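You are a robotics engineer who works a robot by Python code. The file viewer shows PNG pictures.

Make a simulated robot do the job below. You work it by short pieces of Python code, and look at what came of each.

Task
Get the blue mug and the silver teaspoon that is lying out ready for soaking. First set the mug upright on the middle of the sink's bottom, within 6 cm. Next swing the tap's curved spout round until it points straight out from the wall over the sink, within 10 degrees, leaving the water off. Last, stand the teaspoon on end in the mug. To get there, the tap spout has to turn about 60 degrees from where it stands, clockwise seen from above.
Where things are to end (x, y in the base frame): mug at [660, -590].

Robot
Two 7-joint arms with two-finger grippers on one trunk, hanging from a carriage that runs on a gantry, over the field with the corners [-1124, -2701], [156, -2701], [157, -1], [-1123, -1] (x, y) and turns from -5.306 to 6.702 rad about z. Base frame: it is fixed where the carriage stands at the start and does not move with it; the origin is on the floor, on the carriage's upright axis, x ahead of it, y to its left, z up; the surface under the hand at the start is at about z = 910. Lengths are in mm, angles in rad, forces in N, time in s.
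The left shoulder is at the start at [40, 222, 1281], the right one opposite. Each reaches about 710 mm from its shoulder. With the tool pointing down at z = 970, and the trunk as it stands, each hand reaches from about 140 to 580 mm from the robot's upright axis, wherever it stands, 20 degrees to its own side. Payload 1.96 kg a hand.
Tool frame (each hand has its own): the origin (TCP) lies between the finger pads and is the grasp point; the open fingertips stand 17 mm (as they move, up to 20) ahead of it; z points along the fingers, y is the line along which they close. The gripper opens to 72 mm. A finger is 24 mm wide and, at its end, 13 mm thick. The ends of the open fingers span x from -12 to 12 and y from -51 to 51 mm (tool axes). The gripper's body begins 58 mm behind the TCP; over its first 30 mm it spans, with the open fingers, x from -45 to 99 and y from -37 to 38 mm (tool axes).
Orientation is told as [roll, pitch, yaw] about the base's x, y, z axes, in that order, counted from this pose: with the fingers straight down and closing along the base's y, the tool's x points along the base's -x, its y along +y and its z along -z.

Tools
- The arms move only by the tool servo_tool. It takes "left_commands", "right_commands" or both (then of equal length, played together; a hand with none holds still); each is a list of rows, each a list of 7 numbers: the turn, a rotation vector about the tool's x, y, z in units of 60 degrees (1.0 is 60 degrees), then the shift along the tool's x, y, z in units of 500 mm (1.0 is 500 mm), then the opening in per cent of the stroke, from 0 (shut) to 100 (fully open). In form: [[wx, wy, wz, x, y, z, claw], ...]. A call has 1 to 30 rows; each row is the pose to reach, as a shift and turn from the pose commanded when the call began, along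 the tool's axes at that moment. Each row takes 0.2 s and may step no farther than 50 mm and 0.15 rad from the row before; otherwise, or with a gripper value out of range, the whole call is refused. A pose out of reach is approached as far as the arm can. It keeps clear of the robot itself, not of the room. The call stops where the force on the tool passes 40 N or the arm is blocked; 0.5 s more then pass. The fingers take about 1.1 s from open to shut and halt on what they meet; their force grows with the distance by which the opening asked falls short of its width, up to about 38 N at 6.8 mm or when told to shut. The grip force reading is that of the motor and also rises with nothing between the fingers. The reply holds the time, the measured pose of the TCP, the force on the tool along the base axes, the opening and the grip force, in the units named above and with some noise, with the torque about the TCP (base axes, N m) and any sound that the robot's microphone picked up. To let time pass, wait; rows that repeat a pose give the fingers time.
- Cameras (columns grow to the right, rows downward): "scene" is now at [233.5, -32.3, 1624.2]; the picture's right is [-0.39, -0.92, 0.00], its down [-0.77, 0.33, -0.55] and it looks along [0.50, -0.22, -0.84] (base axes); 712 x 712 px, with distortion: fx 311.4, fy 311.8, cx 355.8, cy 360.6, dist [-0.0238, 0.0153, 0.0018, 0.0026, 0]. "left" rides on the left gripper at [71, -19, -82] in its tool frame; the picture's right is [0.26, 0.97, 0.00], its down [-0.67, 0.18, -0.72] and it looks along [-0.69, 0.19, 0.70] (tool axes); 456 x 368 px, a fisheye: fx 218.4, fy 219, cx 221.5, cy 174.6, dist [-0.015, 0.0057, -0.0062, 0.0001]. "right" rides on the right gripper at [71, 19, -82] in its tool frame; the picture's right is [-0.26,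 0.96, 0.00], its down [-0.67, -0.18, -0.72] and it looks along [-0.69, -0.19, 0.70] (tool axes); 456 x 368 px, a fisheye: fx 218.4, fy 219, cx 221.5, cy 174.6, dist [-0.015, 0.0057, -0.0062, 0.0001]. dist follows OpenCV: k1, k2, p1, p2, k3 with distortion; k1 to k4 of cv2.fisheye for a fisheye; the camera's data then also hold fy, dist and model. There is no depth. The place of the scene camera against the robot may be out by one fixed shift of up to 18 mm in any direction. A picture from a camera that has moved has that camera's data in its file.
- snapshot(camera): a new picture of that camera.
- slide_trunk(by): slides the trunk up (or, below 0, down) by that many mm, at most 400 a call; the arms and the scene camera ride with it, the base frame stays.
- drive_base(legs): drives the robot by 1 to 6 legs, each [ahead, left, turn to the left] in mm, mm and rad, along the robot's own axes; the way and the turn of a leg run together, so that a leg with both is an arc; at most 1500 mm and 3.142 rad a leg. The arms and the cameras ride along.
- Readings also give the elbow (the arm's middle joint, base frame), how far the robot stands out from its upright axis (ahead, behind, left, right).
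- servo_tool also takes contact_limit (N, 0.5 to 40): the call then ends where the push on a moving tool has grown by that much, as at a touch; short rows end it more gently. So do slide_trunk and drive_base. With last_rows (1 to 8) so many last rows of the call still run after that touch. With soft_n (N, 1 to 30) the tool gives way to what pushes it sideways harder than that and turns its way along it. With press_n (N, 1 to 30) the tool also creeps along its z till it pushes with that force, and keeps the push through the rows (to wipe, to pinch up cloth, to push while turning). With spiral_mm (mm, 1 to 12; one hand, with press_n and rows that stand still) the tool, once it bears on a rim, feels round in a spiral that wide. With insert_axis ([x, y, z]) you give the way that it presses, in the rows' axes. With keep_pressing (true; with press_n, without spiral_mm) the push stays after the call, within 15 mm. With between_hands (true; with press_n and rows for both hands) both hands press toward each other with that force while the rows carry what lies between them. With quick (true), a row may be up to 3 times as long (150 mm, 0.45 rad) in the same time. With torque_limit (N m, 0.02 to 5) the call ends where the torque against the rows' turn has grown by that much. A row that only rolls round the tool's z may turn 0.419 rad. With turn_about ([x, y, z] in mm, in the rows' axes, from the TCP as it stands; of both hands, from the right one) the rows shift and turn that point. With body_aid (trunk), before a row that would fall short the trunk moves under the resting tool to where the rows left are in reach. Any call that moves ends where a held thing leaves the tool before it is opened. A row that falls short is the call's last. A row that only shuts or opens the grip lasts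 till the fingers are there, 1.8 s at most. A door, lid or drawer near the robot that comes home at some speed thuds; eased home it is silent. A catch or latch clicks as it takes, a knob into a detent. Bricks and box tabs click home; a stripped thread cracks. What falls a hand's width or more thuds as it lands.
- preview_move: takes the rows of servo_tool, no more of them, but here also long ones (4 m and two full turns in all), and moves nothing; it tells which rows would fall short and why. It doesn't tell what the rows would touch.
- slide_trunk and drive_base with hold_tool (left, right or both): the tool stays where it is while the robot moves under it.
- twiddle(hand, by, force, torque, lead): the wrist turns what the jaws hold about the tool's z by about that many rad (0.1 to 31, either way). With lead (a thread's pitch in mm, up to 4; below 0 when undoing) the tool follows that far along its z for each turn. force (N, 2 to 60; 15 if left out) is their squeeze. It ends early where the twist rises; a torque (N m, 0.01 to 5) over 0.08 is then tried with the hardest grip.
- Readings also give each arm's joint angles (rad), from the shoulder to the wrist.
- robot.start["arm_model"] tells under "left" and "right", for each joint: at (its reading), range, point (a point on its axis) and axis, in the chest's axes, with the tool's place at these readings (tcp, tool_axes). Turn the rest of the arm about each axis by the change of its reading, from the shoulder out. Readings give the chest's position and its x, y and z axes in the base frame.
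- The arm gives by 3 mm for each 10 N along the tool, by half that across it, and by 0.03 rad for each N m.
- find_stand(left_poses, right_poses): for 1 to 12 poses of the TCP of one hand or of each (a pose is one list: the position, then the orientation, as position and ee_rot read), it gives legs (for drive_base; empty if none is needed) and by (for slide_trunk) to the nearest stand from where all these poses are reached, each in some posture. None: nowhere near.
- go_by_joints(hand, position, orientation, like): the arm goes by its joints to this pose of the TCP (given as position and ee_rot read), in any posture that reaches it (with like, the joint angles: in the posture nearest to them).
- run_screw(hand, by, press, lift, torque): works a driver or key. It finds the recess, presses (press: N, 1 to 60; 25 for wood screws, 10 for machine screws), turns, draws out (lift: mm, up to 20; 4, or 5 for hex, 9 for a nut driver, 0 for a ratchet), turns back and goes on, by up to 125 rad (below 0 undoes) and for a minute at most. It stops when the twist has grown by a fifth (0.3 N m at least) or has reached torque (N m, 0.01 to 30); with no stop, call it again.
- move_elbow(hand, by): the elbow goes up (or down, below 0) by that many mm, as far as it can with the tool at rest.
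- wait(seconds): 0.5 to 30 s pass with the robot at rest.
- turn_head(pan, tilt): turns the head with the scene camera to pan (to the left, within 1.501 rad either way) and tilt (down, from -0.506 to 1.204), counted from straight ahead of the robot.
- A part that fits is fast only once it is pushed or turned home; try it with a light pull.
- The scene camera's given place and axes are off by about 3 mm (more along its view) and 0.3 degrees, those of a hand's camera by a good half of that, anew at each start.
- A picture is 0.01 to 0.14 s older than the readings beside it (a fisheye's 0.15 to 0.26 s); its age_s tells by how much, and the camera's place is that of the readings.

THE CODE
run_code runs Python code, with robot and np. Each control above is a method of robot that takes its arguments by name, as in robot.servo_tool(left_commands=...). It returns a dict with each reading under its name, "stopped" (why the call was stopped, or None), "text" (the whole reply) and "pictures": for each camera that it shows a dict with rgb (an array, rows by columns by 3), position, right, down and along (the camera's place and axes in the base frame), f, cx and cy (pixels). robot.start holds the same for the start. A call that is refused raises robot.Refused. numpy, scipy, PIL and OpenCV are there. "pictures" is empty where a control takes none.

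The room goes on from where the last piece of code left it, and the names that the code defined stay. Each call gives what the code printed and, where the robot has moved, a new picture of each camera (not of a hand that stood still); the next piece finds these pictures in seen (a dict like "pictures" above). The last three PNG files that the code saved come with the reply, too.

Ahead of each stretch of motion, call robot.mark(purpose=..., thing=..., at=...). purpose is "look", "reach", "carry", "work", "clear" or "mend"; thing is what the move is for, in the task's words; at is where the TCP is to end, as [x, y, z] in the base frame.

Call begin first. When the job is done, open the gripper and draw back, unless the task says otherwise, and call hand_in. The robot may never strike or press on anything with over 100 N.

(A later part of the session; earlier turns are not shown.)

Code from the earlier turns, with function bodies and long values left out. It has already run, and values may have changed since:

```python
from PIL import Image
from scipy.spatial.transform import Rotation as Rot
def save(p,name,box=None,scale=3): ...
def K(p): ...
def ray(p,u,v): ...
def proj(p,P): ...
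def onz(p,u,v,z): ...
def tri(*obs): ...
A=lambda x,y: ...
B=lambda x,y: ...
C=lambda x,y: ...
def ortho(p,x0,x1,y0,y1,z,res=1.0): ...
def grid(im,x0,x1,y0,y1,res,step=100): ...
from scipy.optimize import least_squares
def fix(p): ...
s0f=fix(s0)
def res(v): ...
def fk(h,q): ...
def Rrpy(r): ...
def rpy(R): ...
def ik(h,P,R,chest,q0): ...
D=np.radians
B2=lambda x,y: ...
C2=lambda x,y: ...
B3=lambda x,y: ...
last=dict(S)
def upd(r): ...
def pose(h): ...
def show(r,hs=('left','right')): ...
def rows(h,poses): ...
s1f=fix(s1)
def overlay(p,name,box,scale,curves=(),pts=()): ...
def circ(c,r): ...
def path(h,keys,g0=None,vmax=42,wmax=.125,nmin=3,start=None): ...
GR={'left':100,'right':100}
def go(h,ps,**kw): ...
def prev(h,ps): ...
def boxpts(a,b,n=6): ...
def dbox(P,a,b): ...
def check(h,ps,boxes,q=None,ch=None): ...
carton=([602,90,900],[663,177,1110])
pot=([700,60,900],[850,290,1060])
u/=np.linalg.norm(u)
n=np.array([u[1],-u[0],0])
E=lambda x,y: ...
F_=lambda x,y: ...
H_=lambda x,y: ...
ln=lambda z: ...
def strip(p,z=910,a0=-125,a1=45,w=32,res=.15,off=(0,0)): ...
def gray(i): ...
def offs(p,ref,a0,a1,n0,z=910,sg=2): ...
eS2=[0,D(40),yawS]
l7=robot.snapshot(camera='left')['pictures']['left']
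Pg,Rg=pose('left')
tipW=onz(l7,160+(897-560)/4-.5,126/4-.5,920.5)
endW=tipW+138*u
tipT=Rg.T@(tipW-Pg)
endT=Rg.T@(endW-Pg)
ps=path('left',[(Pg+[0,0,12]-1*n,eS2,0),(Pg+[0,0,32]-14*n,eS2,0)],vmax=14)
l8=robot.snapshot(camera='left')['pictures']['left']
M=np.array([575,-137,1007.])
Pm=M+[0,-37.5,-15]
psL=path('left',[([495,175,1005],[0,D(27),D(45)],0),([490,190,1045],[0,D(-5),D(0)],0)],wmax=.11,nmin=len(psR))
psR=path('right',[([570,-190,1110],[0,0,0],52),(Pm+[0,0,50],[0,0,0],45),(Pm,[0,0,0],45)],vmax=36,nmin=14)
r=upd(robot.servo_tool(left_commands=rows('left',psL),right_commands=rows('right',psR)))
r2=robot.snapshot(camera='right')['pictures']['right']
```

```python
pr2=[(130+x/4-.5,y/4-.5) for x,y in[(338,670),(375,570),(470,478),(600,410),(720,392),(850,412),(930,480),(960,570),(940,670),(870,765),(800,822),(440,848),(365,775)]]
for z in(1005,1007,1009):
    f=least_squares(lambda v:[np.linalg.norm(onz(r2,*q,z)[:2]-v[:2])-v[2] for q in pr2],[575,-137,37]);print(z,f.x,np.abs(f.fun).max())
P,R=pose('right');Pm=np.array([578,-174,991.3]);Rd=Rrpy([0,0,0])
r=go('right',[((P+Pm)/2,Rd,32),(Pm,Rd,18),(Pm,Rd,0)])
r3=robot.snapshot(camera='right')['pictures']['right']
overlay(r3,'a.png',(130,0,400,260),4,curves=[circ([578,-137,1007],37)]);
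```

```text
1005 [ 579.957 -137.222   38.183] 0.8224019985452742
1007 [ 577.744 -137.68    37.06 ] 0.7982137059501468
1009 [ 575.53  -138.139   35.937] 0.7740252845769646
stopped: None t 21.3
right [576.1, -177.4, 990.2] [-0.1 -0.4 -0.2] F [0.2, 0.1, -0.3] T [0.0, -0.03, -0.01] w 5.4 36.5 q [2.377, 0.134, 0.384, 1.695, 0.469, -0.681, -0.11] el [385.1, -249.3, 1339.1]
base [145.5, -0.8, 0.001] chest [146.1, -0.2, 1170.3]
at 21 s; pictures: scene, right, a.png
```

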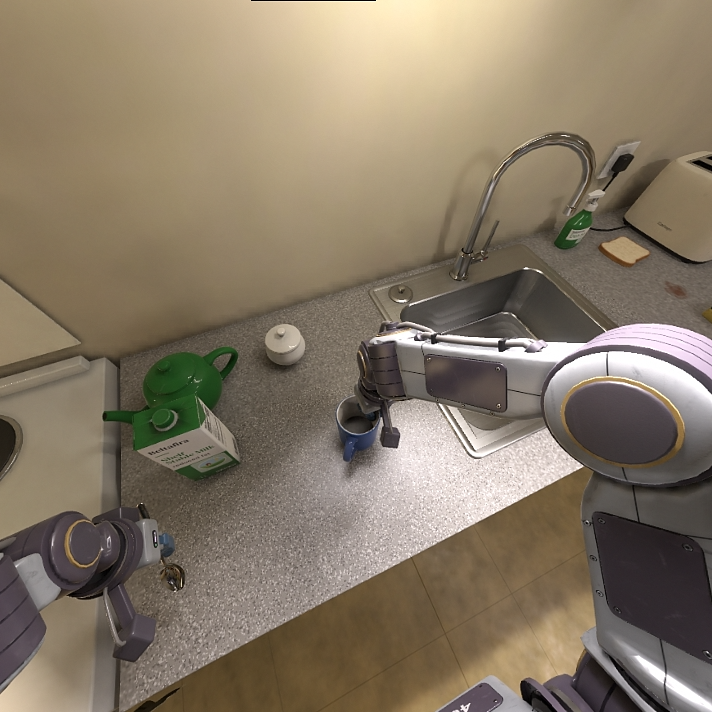

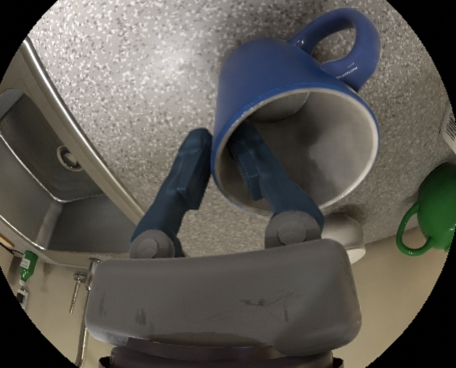

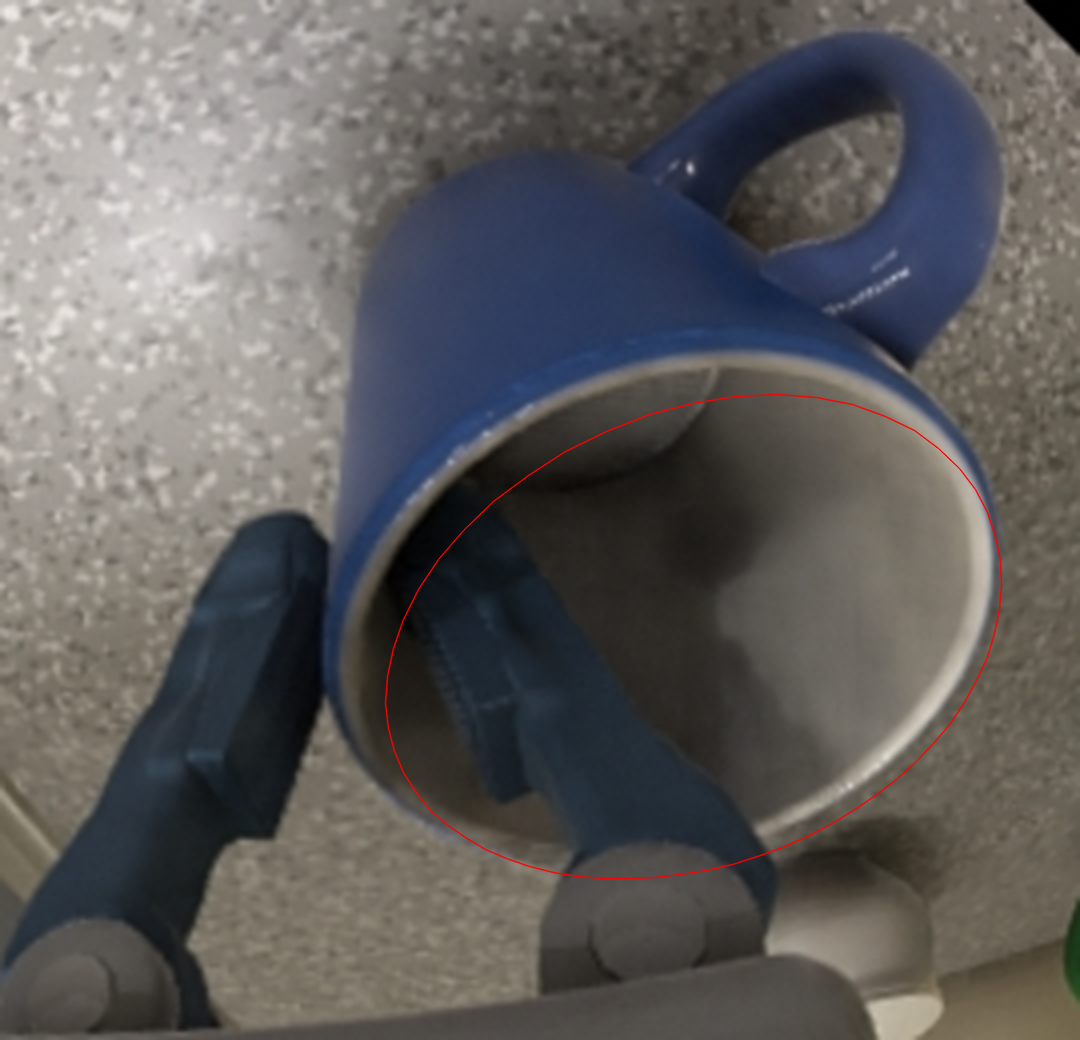

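```python
Pgm,Rgm=pose('right')
qL=np.array(last['left_joint angles']);qR=np.array(last['right_joint angles'])
for yb in (-480,-540,-600):
    ch2=np.array([150,yb,1170])
    for nm,h,P,R,c,q in [
        ('mug set','right',[655,-627,822],Rrpy([0,0,0]),ch2,qR),
        ('tap0','right',[787,-749,1140],Rrpy([0,D(-80),D(55)]),ch2,qR),
        ('tap1','right',[693,-585,1140],Rrpy([0,D(-80),D(10)]),ch2,qR),
        ('spoon set','left',[665,-595,845],Rrpy([0,D(-25),D(-30)]),ch2,qL)]:
        x,e,pts=ik(h,np.array(P),R,c,q);print(yb,nm,x.round(2),round(e,1),'elbow',pts[3].round(),'wrist',pts[5].round())
s6f=fix(seen['scene'])
overlay(s6f,'a.png',(440,120,610,290),6)
overlay(s1f,'b.png',(455,338,510,388),16);
```

```text
-480 mug set [ 1.67 -0.09  0.26  0.89  0.34 -0.75 -0.12] 0.0 elbow [ 450. -671. 1168.] wrist [ 655. -627.  995.]
-480 tap0 [ 1.61  0.57  1.28  0.41 -0.22 -1.11 -1.33] 0.1 elbow [ 424. -820. 1170.] wrist [ 689. -889. 1170.]
-480 tap1 [ 2.52  0.08  0.42  1.94  0.26  0.78 -0.1 ] 0.0 elbow [ 363. -712. 1367.] wrist [ 525. -615. 1170.]
-480 spoon set [ 1.   -0.4   2.46  0.47  0.46  0.95 -2.44] 9.5 elbow [ 398. -375. 1062.] wrist [ 593. -550. 1001.]
-540 mug set [ 1.6  -0.24  0.23  0.74  0.33 -0.83 -0.  ] 0.0 elbow [ 442. -694. 1151.] wrist [ 655. -627.  995.]
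-540 tap0 [ 1.71  0.58  0.99  0.69 -0.49 -0.81 -1.08] 0.0 elbow [ 421. -885. 1187.] wrist [ 689. -889. 1170.]
-540 tap1 [ 2.49 -0.11  0.55  1.83  0.49  0.72  0.14] 0.0 elbow [ 366. -719. 1359.] wrist [ 525. -615. 1170.]
-540 spoon set [ 1.66 -0.4   0.43  0.86  0.33 -0.32 -0.36] 0.0 elbow [ 427. -430. 1165.] wrist [ 602. -558. 1002.]
-600 mug set [ 1.43 -0.4   0.03  0.39  0.16 -1.04  0.25] 0.1 elbow [ 423. -721. 1108.] wrist [ 655. -627.  995.]
-600 tap0 [ 1.8   0.49  0.81  0.82 -0.56 -0.59 -0.98] 0.0 elbow [ 428. -928. 1205.] wrist [ 689. -889. 1170.]
-600 tap1 [ 2.46 -0.31  0.61  1.66  0.63  0.6   0.29] 0.0 elbow [ 361. -728. 1344.] wrist [ 525. -615. 1170.]
-600 spoon set [ 1.76 -0.23  0.43  1.12  0.26 -0.2  -0.4 ] 0.0 elbow [ 441. -448. 1193.] wrist [ 602. -558. 1002.]
at 21 s; pictures: a.png, b.png
```

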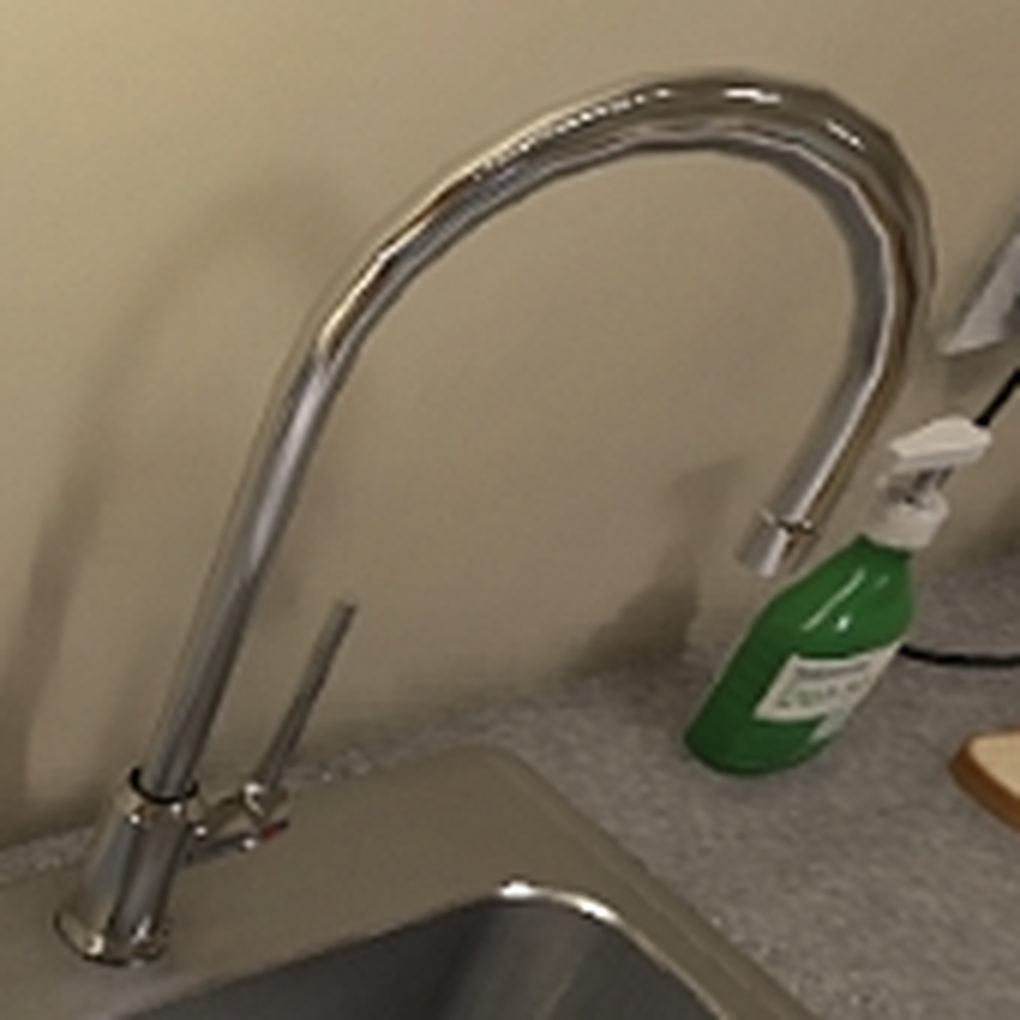

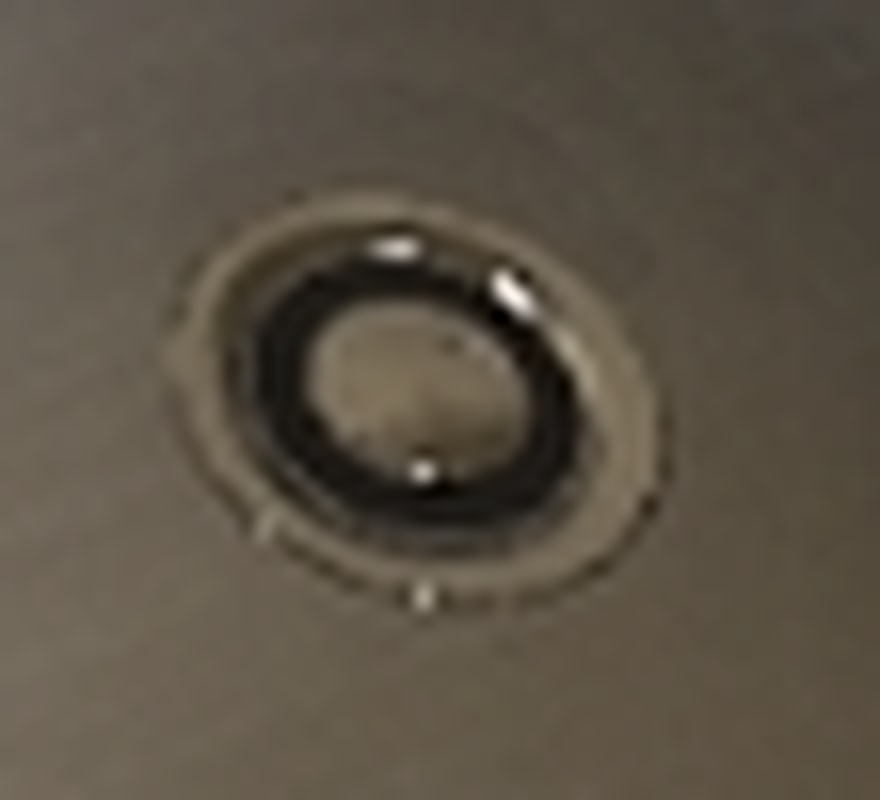

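```python
robot.mark(purpose='carry',thing='blue mug',at=[660,-627,825])
ps=path('right',[(Pgm+[0,0,22],[0,0,0],0),(Pgm+[25,20,62],[0,0,0],0)],vmax=20)
r=go('right',ps)
r4=robot.snapshot(camera='right')['pictures']['right']
Image.fromarray(np.hstack([overlay(p,None,(170,0,400,260),3) for p in(r3,r4)])).save('a.png')
```

```text
stopped: None t 23.0
right [601.8, -157.0, 1053.0] [-0.2  0.2  0.3] F [1.0, -0.4, -2.8] T [-0.13, -0.05, 0.0] w 5.4 37.6 q [2.438, 0.047, 0.396, 1.503, 0.497, -0.929, -0.134] el [377.7, -224.7, 1355.0]
base [145.5, -0.8, 0.001] chest [145.9, -0.1, 1170.3]
at 23 s; pictures: scene, right, a.png
```

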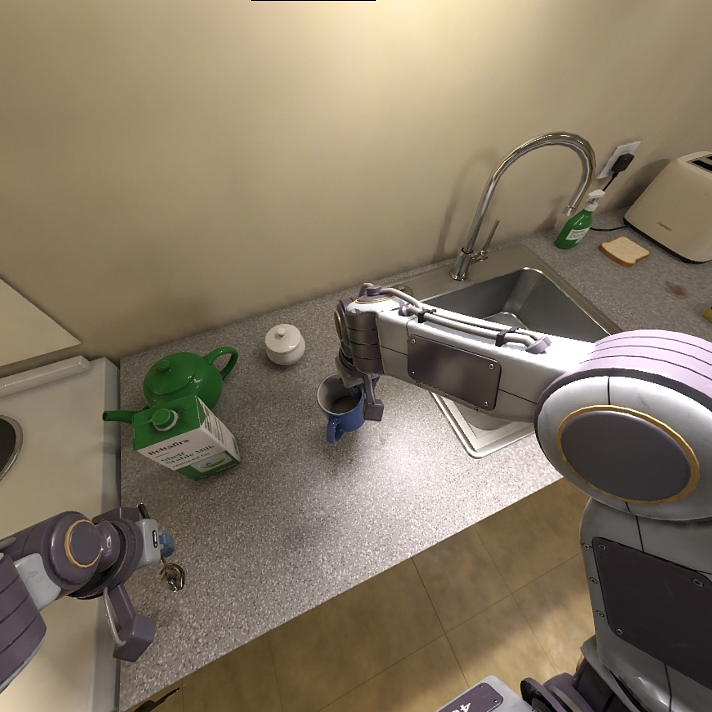

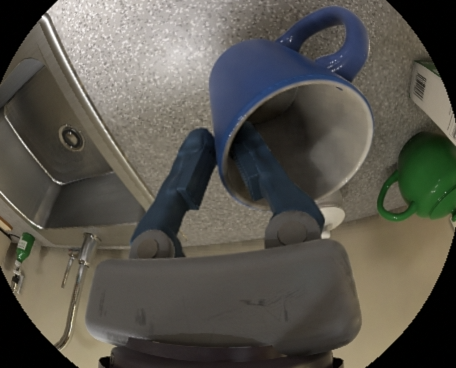

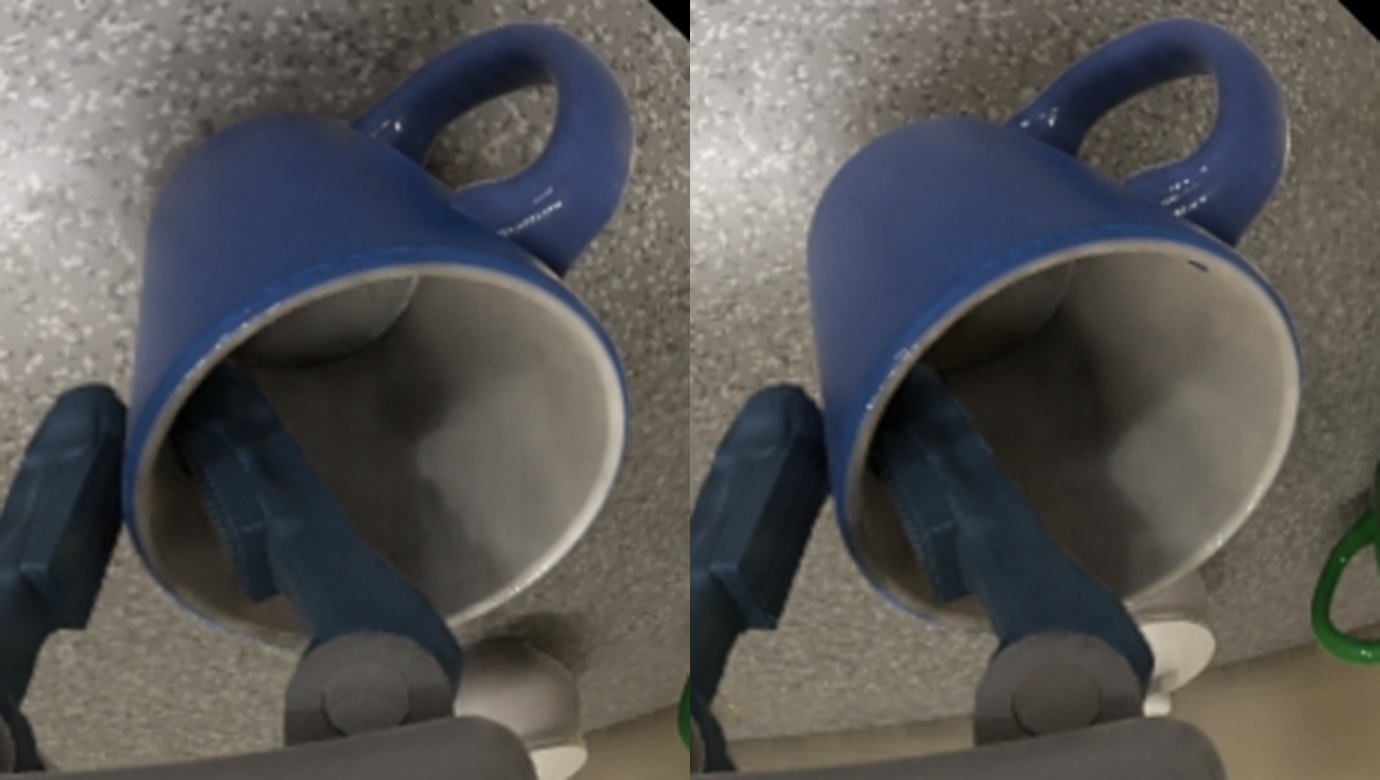

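```python
r=upd(robot.drive_base(legs=[[5,-535,0]]));show(r)
```

```text
stopped: None t 26.2
left [495.0, -336.7, 1044.7] [-0.1 -4.9  0.3] F [0.3, 0.0, 0.4] T [0.0, 0.02, 0.01] w 6.0 37.1 q [2.726, 0.38, 0.506, 2.178, 0.648, -0.546, -0.056] el [313.7, -223.6, 1386.3]
right [607.6, -684.4, 1053.3] [-0.1  0.2  0.7] F [-0.8, -0.1, -2.4] T [-0.1, -0.01, 0.03] w 5.4 37.0 q [2.438, 0.049, 0.396, 1.503, 0.496, -0.929, -0.134] el [382.6, -752.7, 1354.1]
base [152.0, -531.8, 0.004] chest [153.2, -529.8, 1171.4]
at 26 s; pictures: scene, right, left
```

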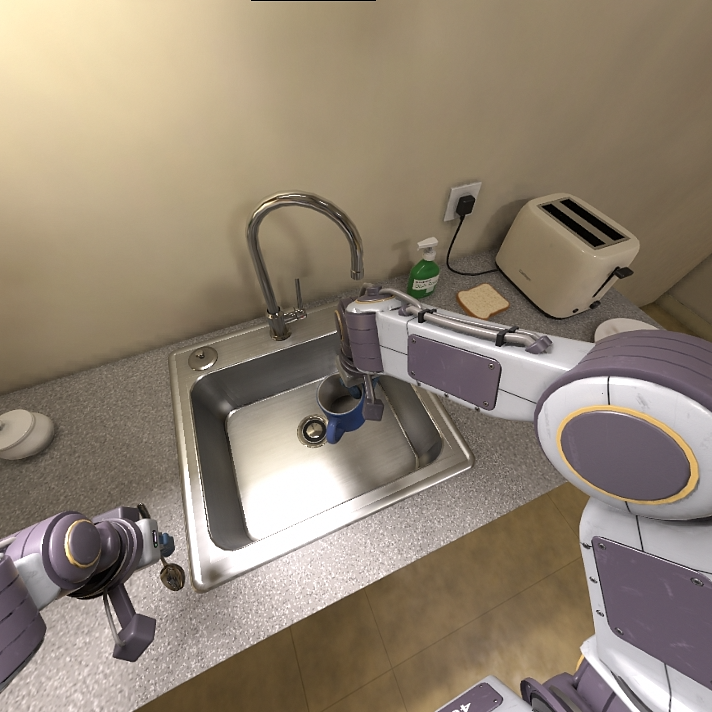

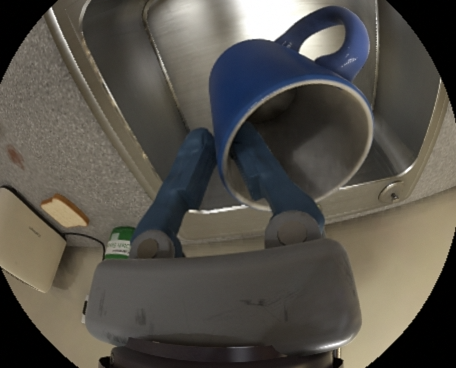

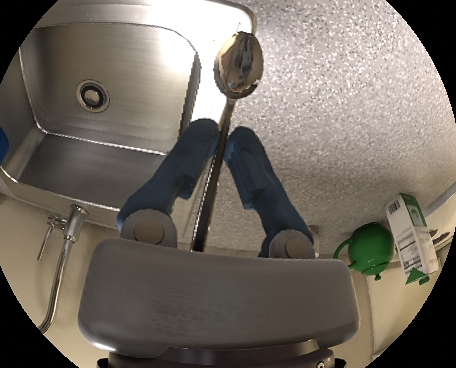

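```python
s7f,l9,r5=fix(seen['scene']),seen['left'],seen['right']
overlay(s7f,'a.png',(225,180,385,355),6)
Image.fromarray(np.hstack([overlay(s7f,None,(290,405,340,455),12),overlay(l9,None,(68,70,118,120),12)])).save('b.png')
Image.fromarray(np.hstack([overlay(p,None,(170,0,400,260),3) for p in(r3,r5)])).save('c.png')
```

```text
at 26 s; pictures: a.png, b.png, c.png
```

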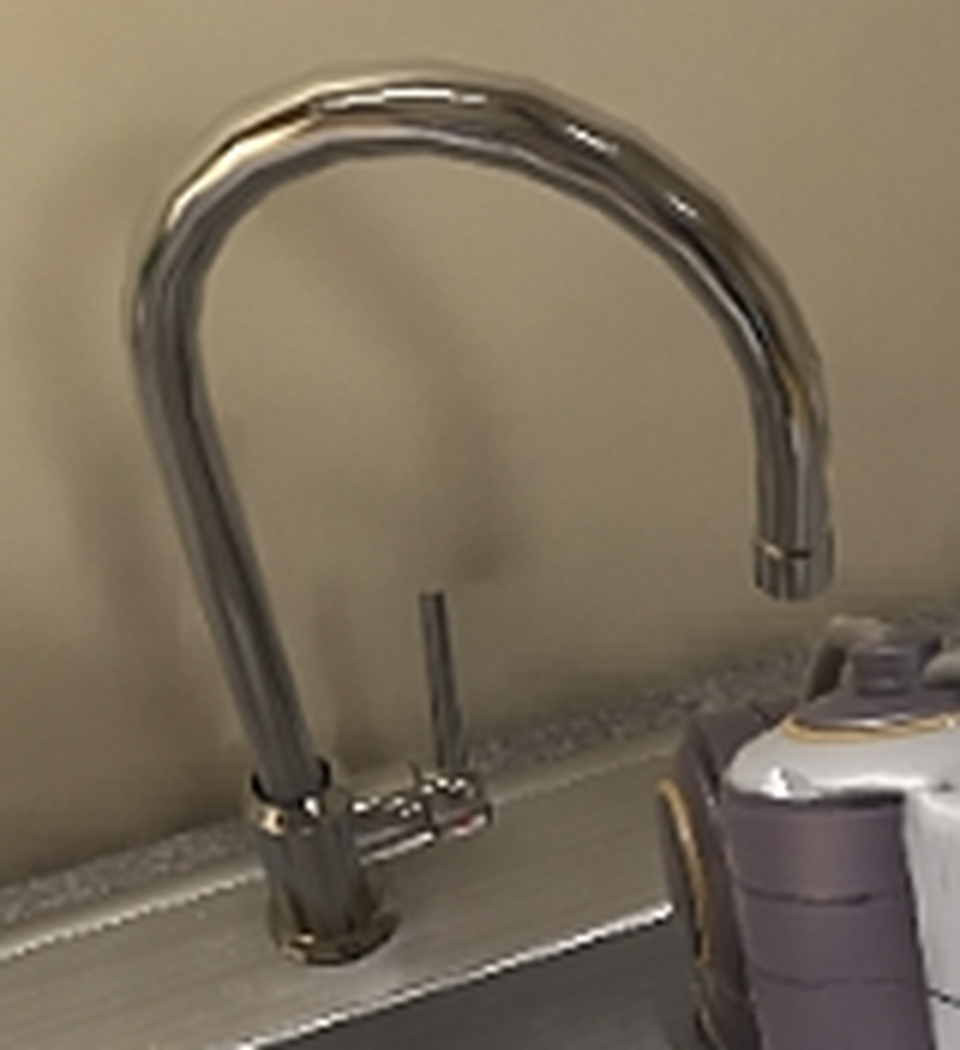

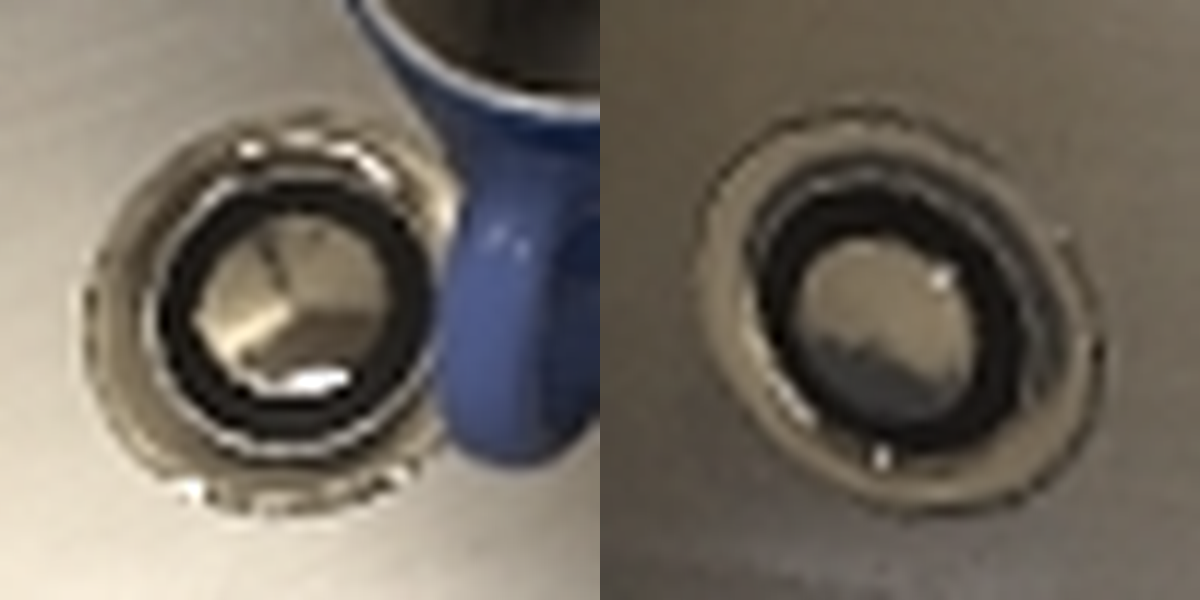

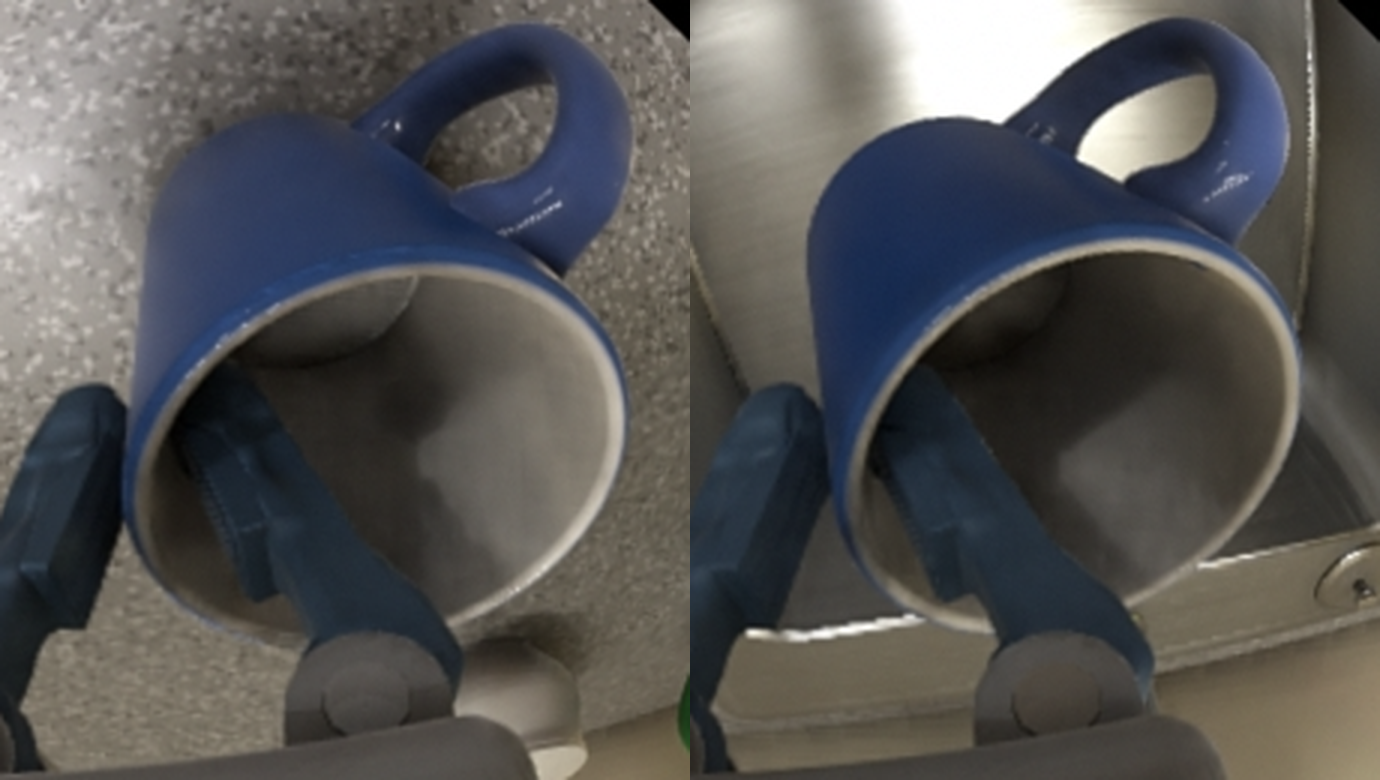

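```python
Z=lambda p,x0,y0,s:(lambda x,y:(p,x0+x/s-.5,y0+y/s-.5))
a7=Z(s7f,290,405,12);a9=Z(l9,68,70,12);a1=Z(s1f,455,338,16)
print('flange c',tri(a7(293,312),a9(300,312),a1(418,400)))
print('black c',tri(a7(296,312),a9(290,318),a1(420,392)))
print('cap c',tri(a7(293,304),a9(285,330),a1(418,388)))
print('flange r',[np.linalg.norm(onz(*a9(*q),742)[:2]-[678,-587]).round(1) for q in((95,260),(505,360),(260,108),(340,515))])
t7=Z(s7f,225,180,6);t6=Z(s6f,440,120,6);t0=Z(s0f,405,145,7)
print('nozzle end',tri(t7(793,583),t6(768,560),t0(715,547)))
print('nozzle ring',tri(t7(794,538),t6(790,517),t0(727,510)))
print('collar',tri(t7(291,778),t6(166,783),t0(179,750)))
print('base',tri(t7(332,915),t6(113,925),t0(141,891)))
print('lever',tri(t7(431,594),t6(346,605),t0(343,581)))
# mug in the hand
m3=Z(r3,170,0,3);m5=Z(r5,170,0,3)
rim3=[(137,500),(160,425),(215,358),(300,297),(380,270),(450,268),(530,288),(590,340),(615,410),(600,495),(555,562),(490,610),(170,585),(215,620)]
rim5=[(x-690,y) for x,y in[(850,490),(872,410),(925,337),(1000,280),(1080,248),(1150,246),(1220,268),(1272,320),(1292,390),(1275,470),(1225,540),(1160,590),(880,582),(930,614)]]
def fitrim(p,pts,Pc,Rc,rad=None):
    def f(v):
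        nrm=Rot.from_rotvec([v[3],v[4],0]).apply([0,0,1]);o=[]
        for q in pts:
            c,d=ray(*p(*q));X=c+d*((v[:3]-c)@nrm)/(d@nrm);o.append(np.linalg.norm(X-v[:3])-rad)
        return o
    s=least_squares(f,np.r_[Pc+[0,37,17],0,0]);nrm=Rot.from_rotvec([s.x[3],s.x[4],0]).apply([0,0,1])
    print(s.x[:3],np.degrees(s.x[3:]),np.abs(s.fun).max());return Rc.T@(s.x[:3]-Pc),Rc.T@nrm
print(fitrim(m3,rim3,Pgm,Rgm,37));cT,nT=fitrim(m5,rim5,*pose('right'),37);print(cT,nT)
P,R=pose('right')
def mugc(c,nr):
    Q=Rot.align_vectors([nr],[[0,0,1]])[0];return [c+Q.apply(circ([0,0,-h],rr)) for h,rr in((0,37),(45,38.5),(92,36))]
Image.fromarray(np.hstack([overlay(r3,None,(170,0,400,260),3,mugc(np.array([572.5,-141,1007]),[0,0,1])),overlay(r5,None,(170,0,400,260),3,mugc(P+R@cT,R@nT))])).save('a.png')
```

```text
flange c (array([ 686.5, -589. ,  734.6]), [1.2, 0.5, 1.0])
black c (array([ 686.4, -589.5,  736.5]), [0.4, 1.0, 0.9])
cap c (array([ 687.4, -589.4,  738.2]), [0.6, 1.5, 1.8])
flange r [np.float64(44.8), np.float64(46.4), np.float64(39.9), np.float64(50.0)]
nozzle end (array([ 794.1, -754.7, 1108.1]), [0.8, 0.4, 1.1])
nozzle ring (array([ 796.7, -756. , 1123. ]), [1.1, 0.8, 1.7])
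collar (array([ 891.2, -590.8,  989.7]), [1.6, 1.3, 0.3])
base (array([ 891.8, -589.5,  908.1]), [0.7, 0.9, 0.8])
lever (array([ 891.1, -656.8, 1057.8]), [0.8, 0.5, 0.5])
[ 574.531 -140.139 1006.194] [ 0.274 -0.86 ] 0.5252627398977481
(array([  1.606,  37.238, -16.043]), array([ 0.008, -0.006, -1.   ]))
[ 605.69  -644.543 1062.746] [-5.79  -0.284] 0.39844774366213187
[ 1.42  39.869 -9.482] [ 0.007  0.1   -0.995]
at 26 s; pictures: a.png
```

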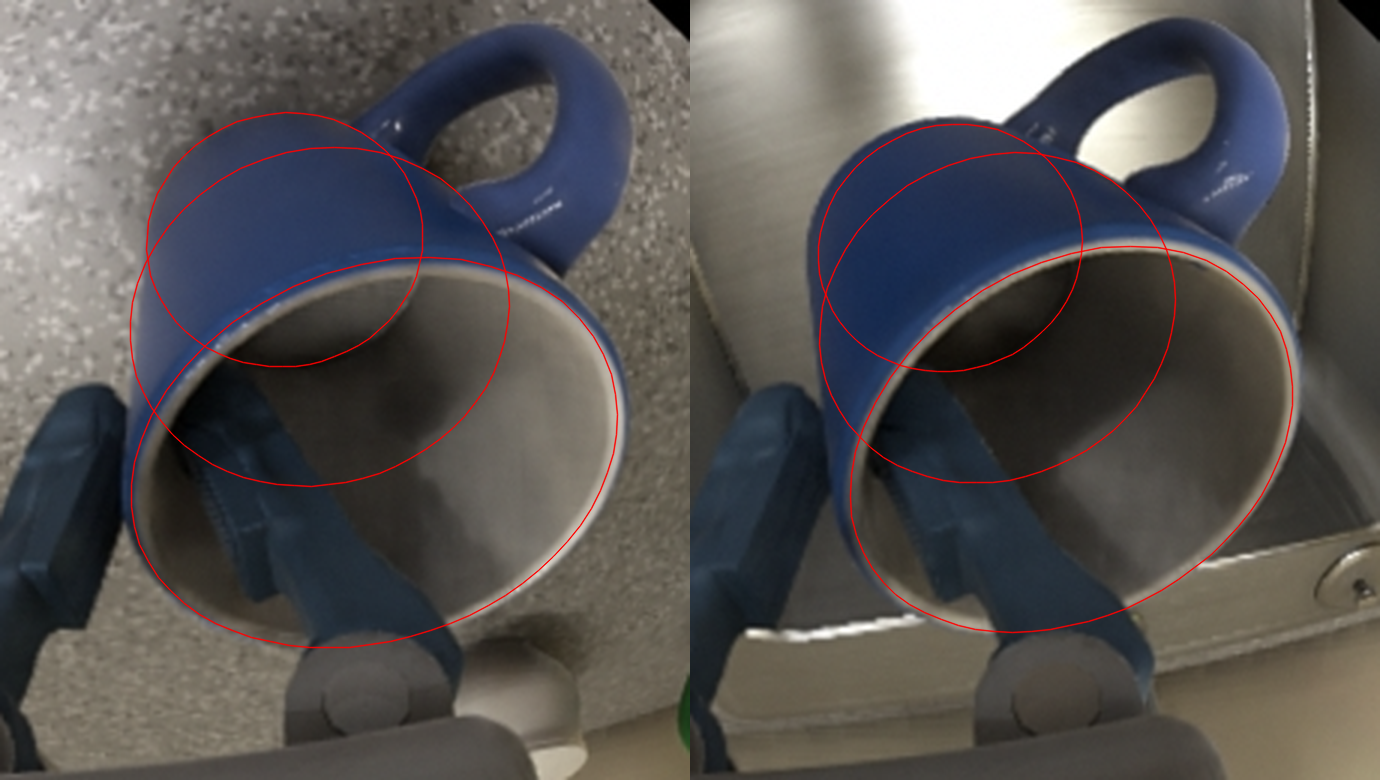

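```python
eM=[D(8),0,0];Rm=Rrpy(eM);Pt=np.array([654,-590,831.])-Rm@cT;print(Pt)
ps=path('right',[(Pt+[-6,-8,120],[D(6),0,0],0),(Pt+[0,0,13],eM,0)],vmax=32)
front=([340,-900,700],[480,-300,915]);tap=([780,-770,900],[905,-575,1270])
check('right',ps,[front,tap]);prev('right',ps)
robot.mark(purpose='carry',thing='blue mug',at=[float(v) for v in Pt])
r=go('right',ps)
r6=robot.snapshot(camera='right')['pictures']['right'];l10=robot.snapshot(camera='left')['pictures']['left'];s8f=fix(robot.snapshot(camera='scene')['pictures']['scene'])
P,R=pose('right');cs=mugc(P+R@cT,[0,0,1])
Image.fromarray(np.hstack([overlay(r6,None,(170,0,400,260),3,cs),overlay(l10,None,(30,40,130,144),7.5,cs)])).save('a.png')
```

```text
[ 655.42  -628.161  816.061]
[ 613. -679. 1044.] [1. 0. 1.] 0 hand 122 arm 112 err 0.0 [ 2.4   0.04  0.41  1.47  0.49 -0.92 -0.13]
[ 622. -668. 1025.] [2. 0. 0.] 0 hand 112 arm 102 err 0.0 [ 2.32  0.03  0.42  1.41  0.47 -0.9  -0.11]
[ 633. -655. 1001.] [3. 0. 0.] 0 hand 102 arm 92 err 0.0 [ 2.23  0.01  0.43  1.34  0.45 -0.87 -0.09]
[ 642. -645.  975.] [5. 0. 0.] 0 hand 93 arm 83 err 0.0 [ 2.14 -0.01  0.43  1.27  0.42 -0.85 -0.08]
[ 648. -638.  947.] [6. 0. 0.] 0 hand 87 arm 77 err 0.0 [ 2.04 -0.03  0.43  1.2   0.4  -0.82 -0.08]
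[ 651. -634.  917.] [6. 0. 0.] 0 hand 84 arm 74 err 0.0 [ 1.96 -0.04  0.42  1.14  0.38 -0.78 -0.08]
[ 653. -631.  888.] [7. 0. 0.] 0 hand 81 arm 72 err 0.0 [ 1.86 -0.05  0.41  1.07  0.36 -0.76 -0.08]
[ 655. -629.  859.] [8. 0. 0.] 0 hand 76 arm 70 err 0.0 [ 1.77 -0.07  0.4   0.99  0.33 -0.74 -0.09]
[ 655. -628.  839.] [8. 0. 0.] 0 hand 76 arm 70 err 0.0 [ 1.7  -0.08  0.39  0.93  0.32 -0.73 -0.09]
[ 655. -628.  829.] [8. 0. 0.] 0 hand 76 arm 70 err 0.0 [ 1.66 -0.09  0.38  0.89  0.31 -0.73 -0.1 ]
every row is in reach
stopped: None t 28.7
right [656.3, -629.4, 830.1] [ 7.8  0.  -0.1] F [-0.1, -1.0, -2.5] T [-0.14, 0.01, 0.0] w 5.4 36.3 q [1.67, -0.084, 0.368, 0.904, 0.302, -0.733, -0.082] el [454.4, -720.2, 1171.3]
base [152.0, -532.2, 0.004] chest [152.5, -531.3, 1171.2]
at 29 s; pictures: scene, right, a.png
```

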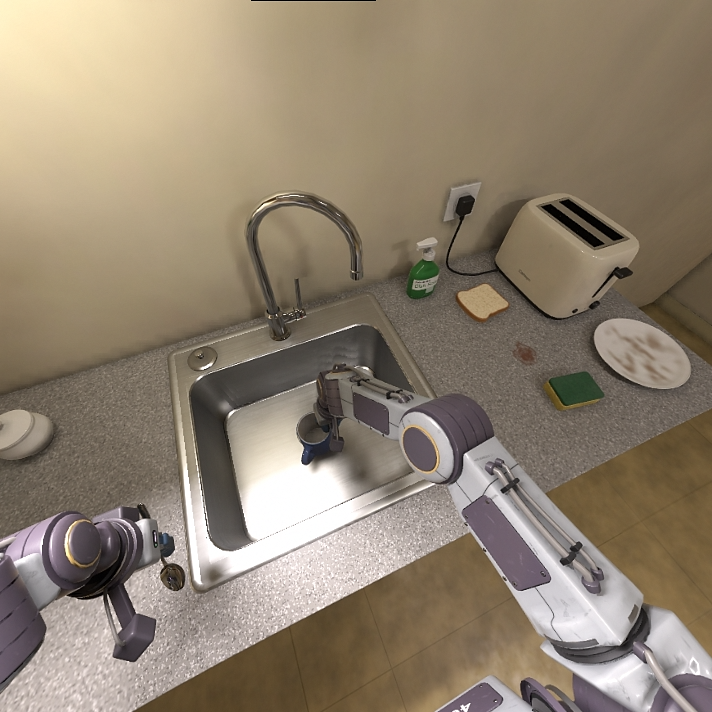

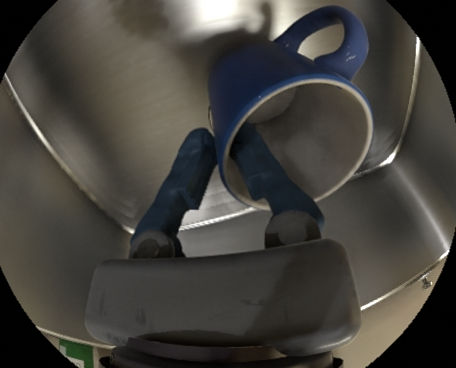

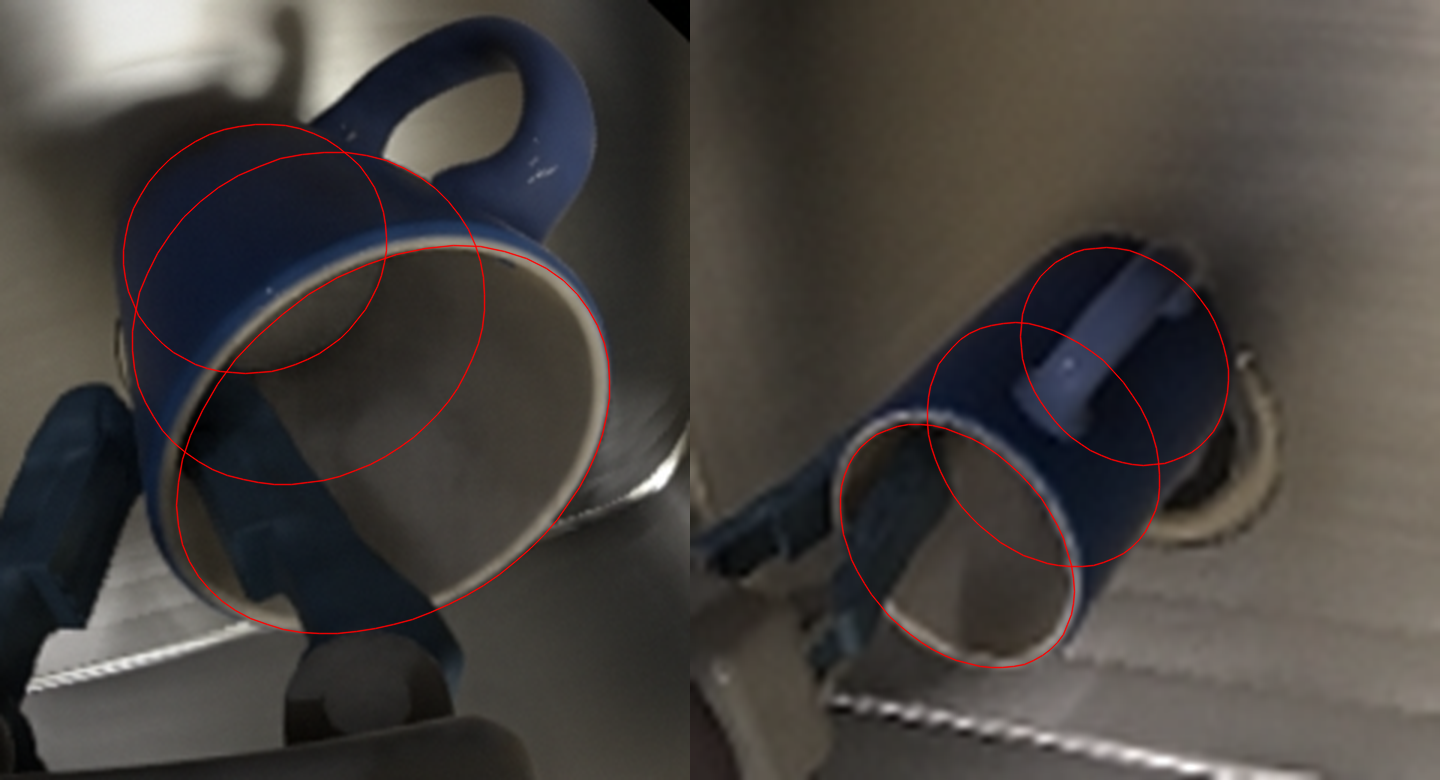

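```python
P,R=pose('right')
dz=np.cumsum([3,3]+[2]*10)
r=go('right',[(P+[0,0,-d],R,0) for d in dz],contact_limit=3)
r7=robot.snapshot(camera='right')['pictures']['right'];l11=robot.snapshot(camera='left')['pictures']['left']
P,R=pose('right');cs=mugc(P+R@cT,[0,0,1])
Image.fromarray(np.hstack([overlay(r7,None,(170,0,400,260),3),overlay(l11,None,(30,40,130,144),7.5)])).save('a.png')
```

```text
stopped: stopped in row 5 (right hand): the force on the tool changed by as much as was asked; the commanded pose now lies on the row's line, as far along as the tool got t 30.2
right [655.5, -630.5, 821.5] [ 7.8  0.1 -0.1] F [1.0, -0.2, -2.9] T [-0.12, -0.02, -0.02] w 5.4 36.6 q [1.641, -0.089, 0.361, 0.873, 0.295, -0.733, -0.084] el [453.2, -720.7, 1159.8]
base [152.0, -532.2, 0.004] chest [152.6, -531.3, 1171.1]
at 30 s; pictures: scene, right, a.png
```

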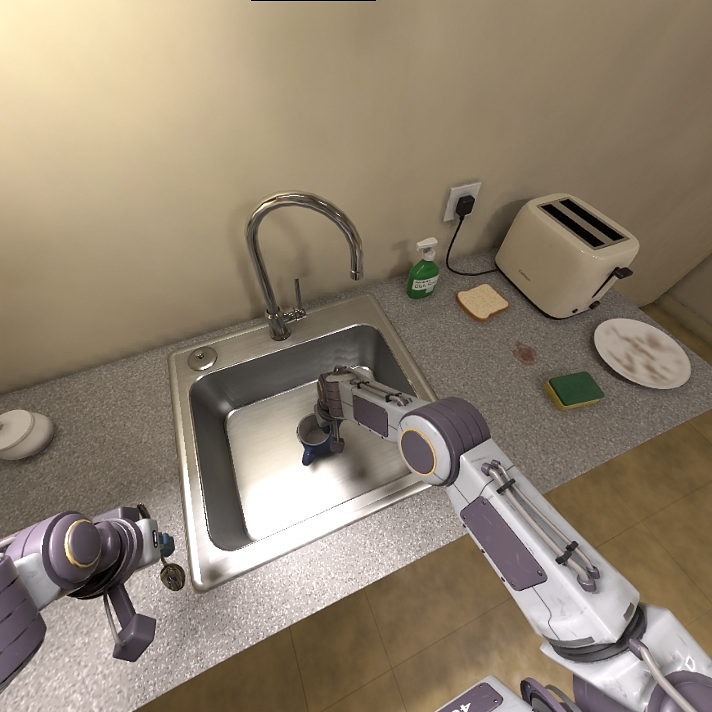

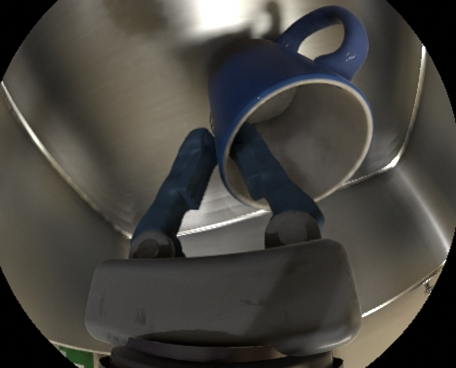

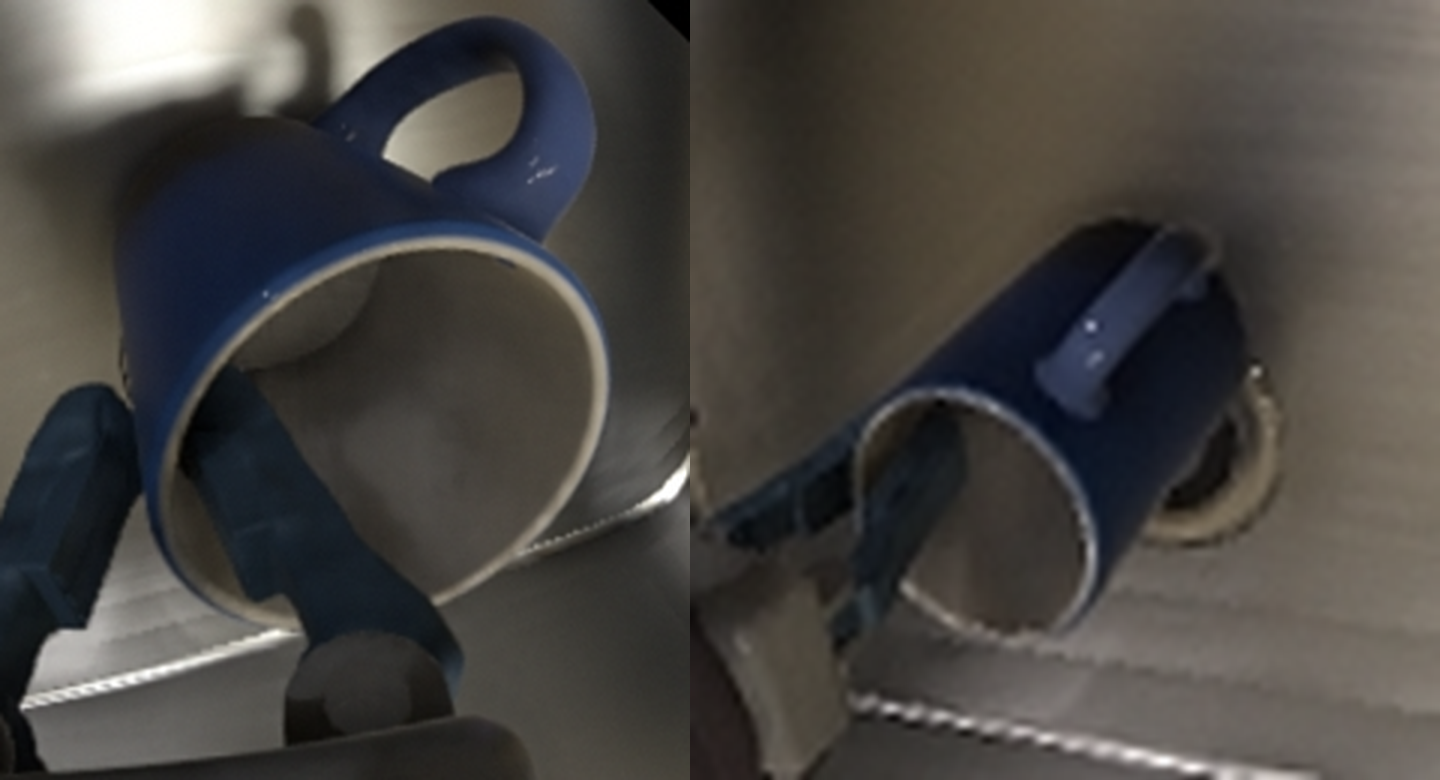

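```python
P,R=pose('right')
r=go('right',[(P+[0,0,-1.5],R,0)]);print(r['text'][-300:])
```

```text
stopped: None t 30.6
right [655.6, -630.3, 821.5] [ 7.8  0.1 -0.1] F [0.0, -0.5, -0.4] T [-0.12, 0.06, 0.03] w 5.4 36.8 q [1.637, -0.091, 0.36, 0.867, 0.295, -0.737, -0.082] el [454.2, -721.6, 1163.4]
base [152.0, -532.2, 0.004] chest [152.6, -531.5, 1171.2]
3.84, -4.189]
trunk travel left (down, up): [-494.0, 346.0]
robot x, y, heading: [152.0, -532.2, 0.004]
stands out: [547.0, 94.0, 374.0, 278.0]
chest position: [152.6, -531.5, 1171.2]
chest axes: [[1.0, 0.0056, -0.0001], [-0.0056, 1.0, -0.0001], [0.0001, 0.0001, 1.0]]
head pan, tilt: [-0.405, 0.991]
at 31 s; pictures: scene
```

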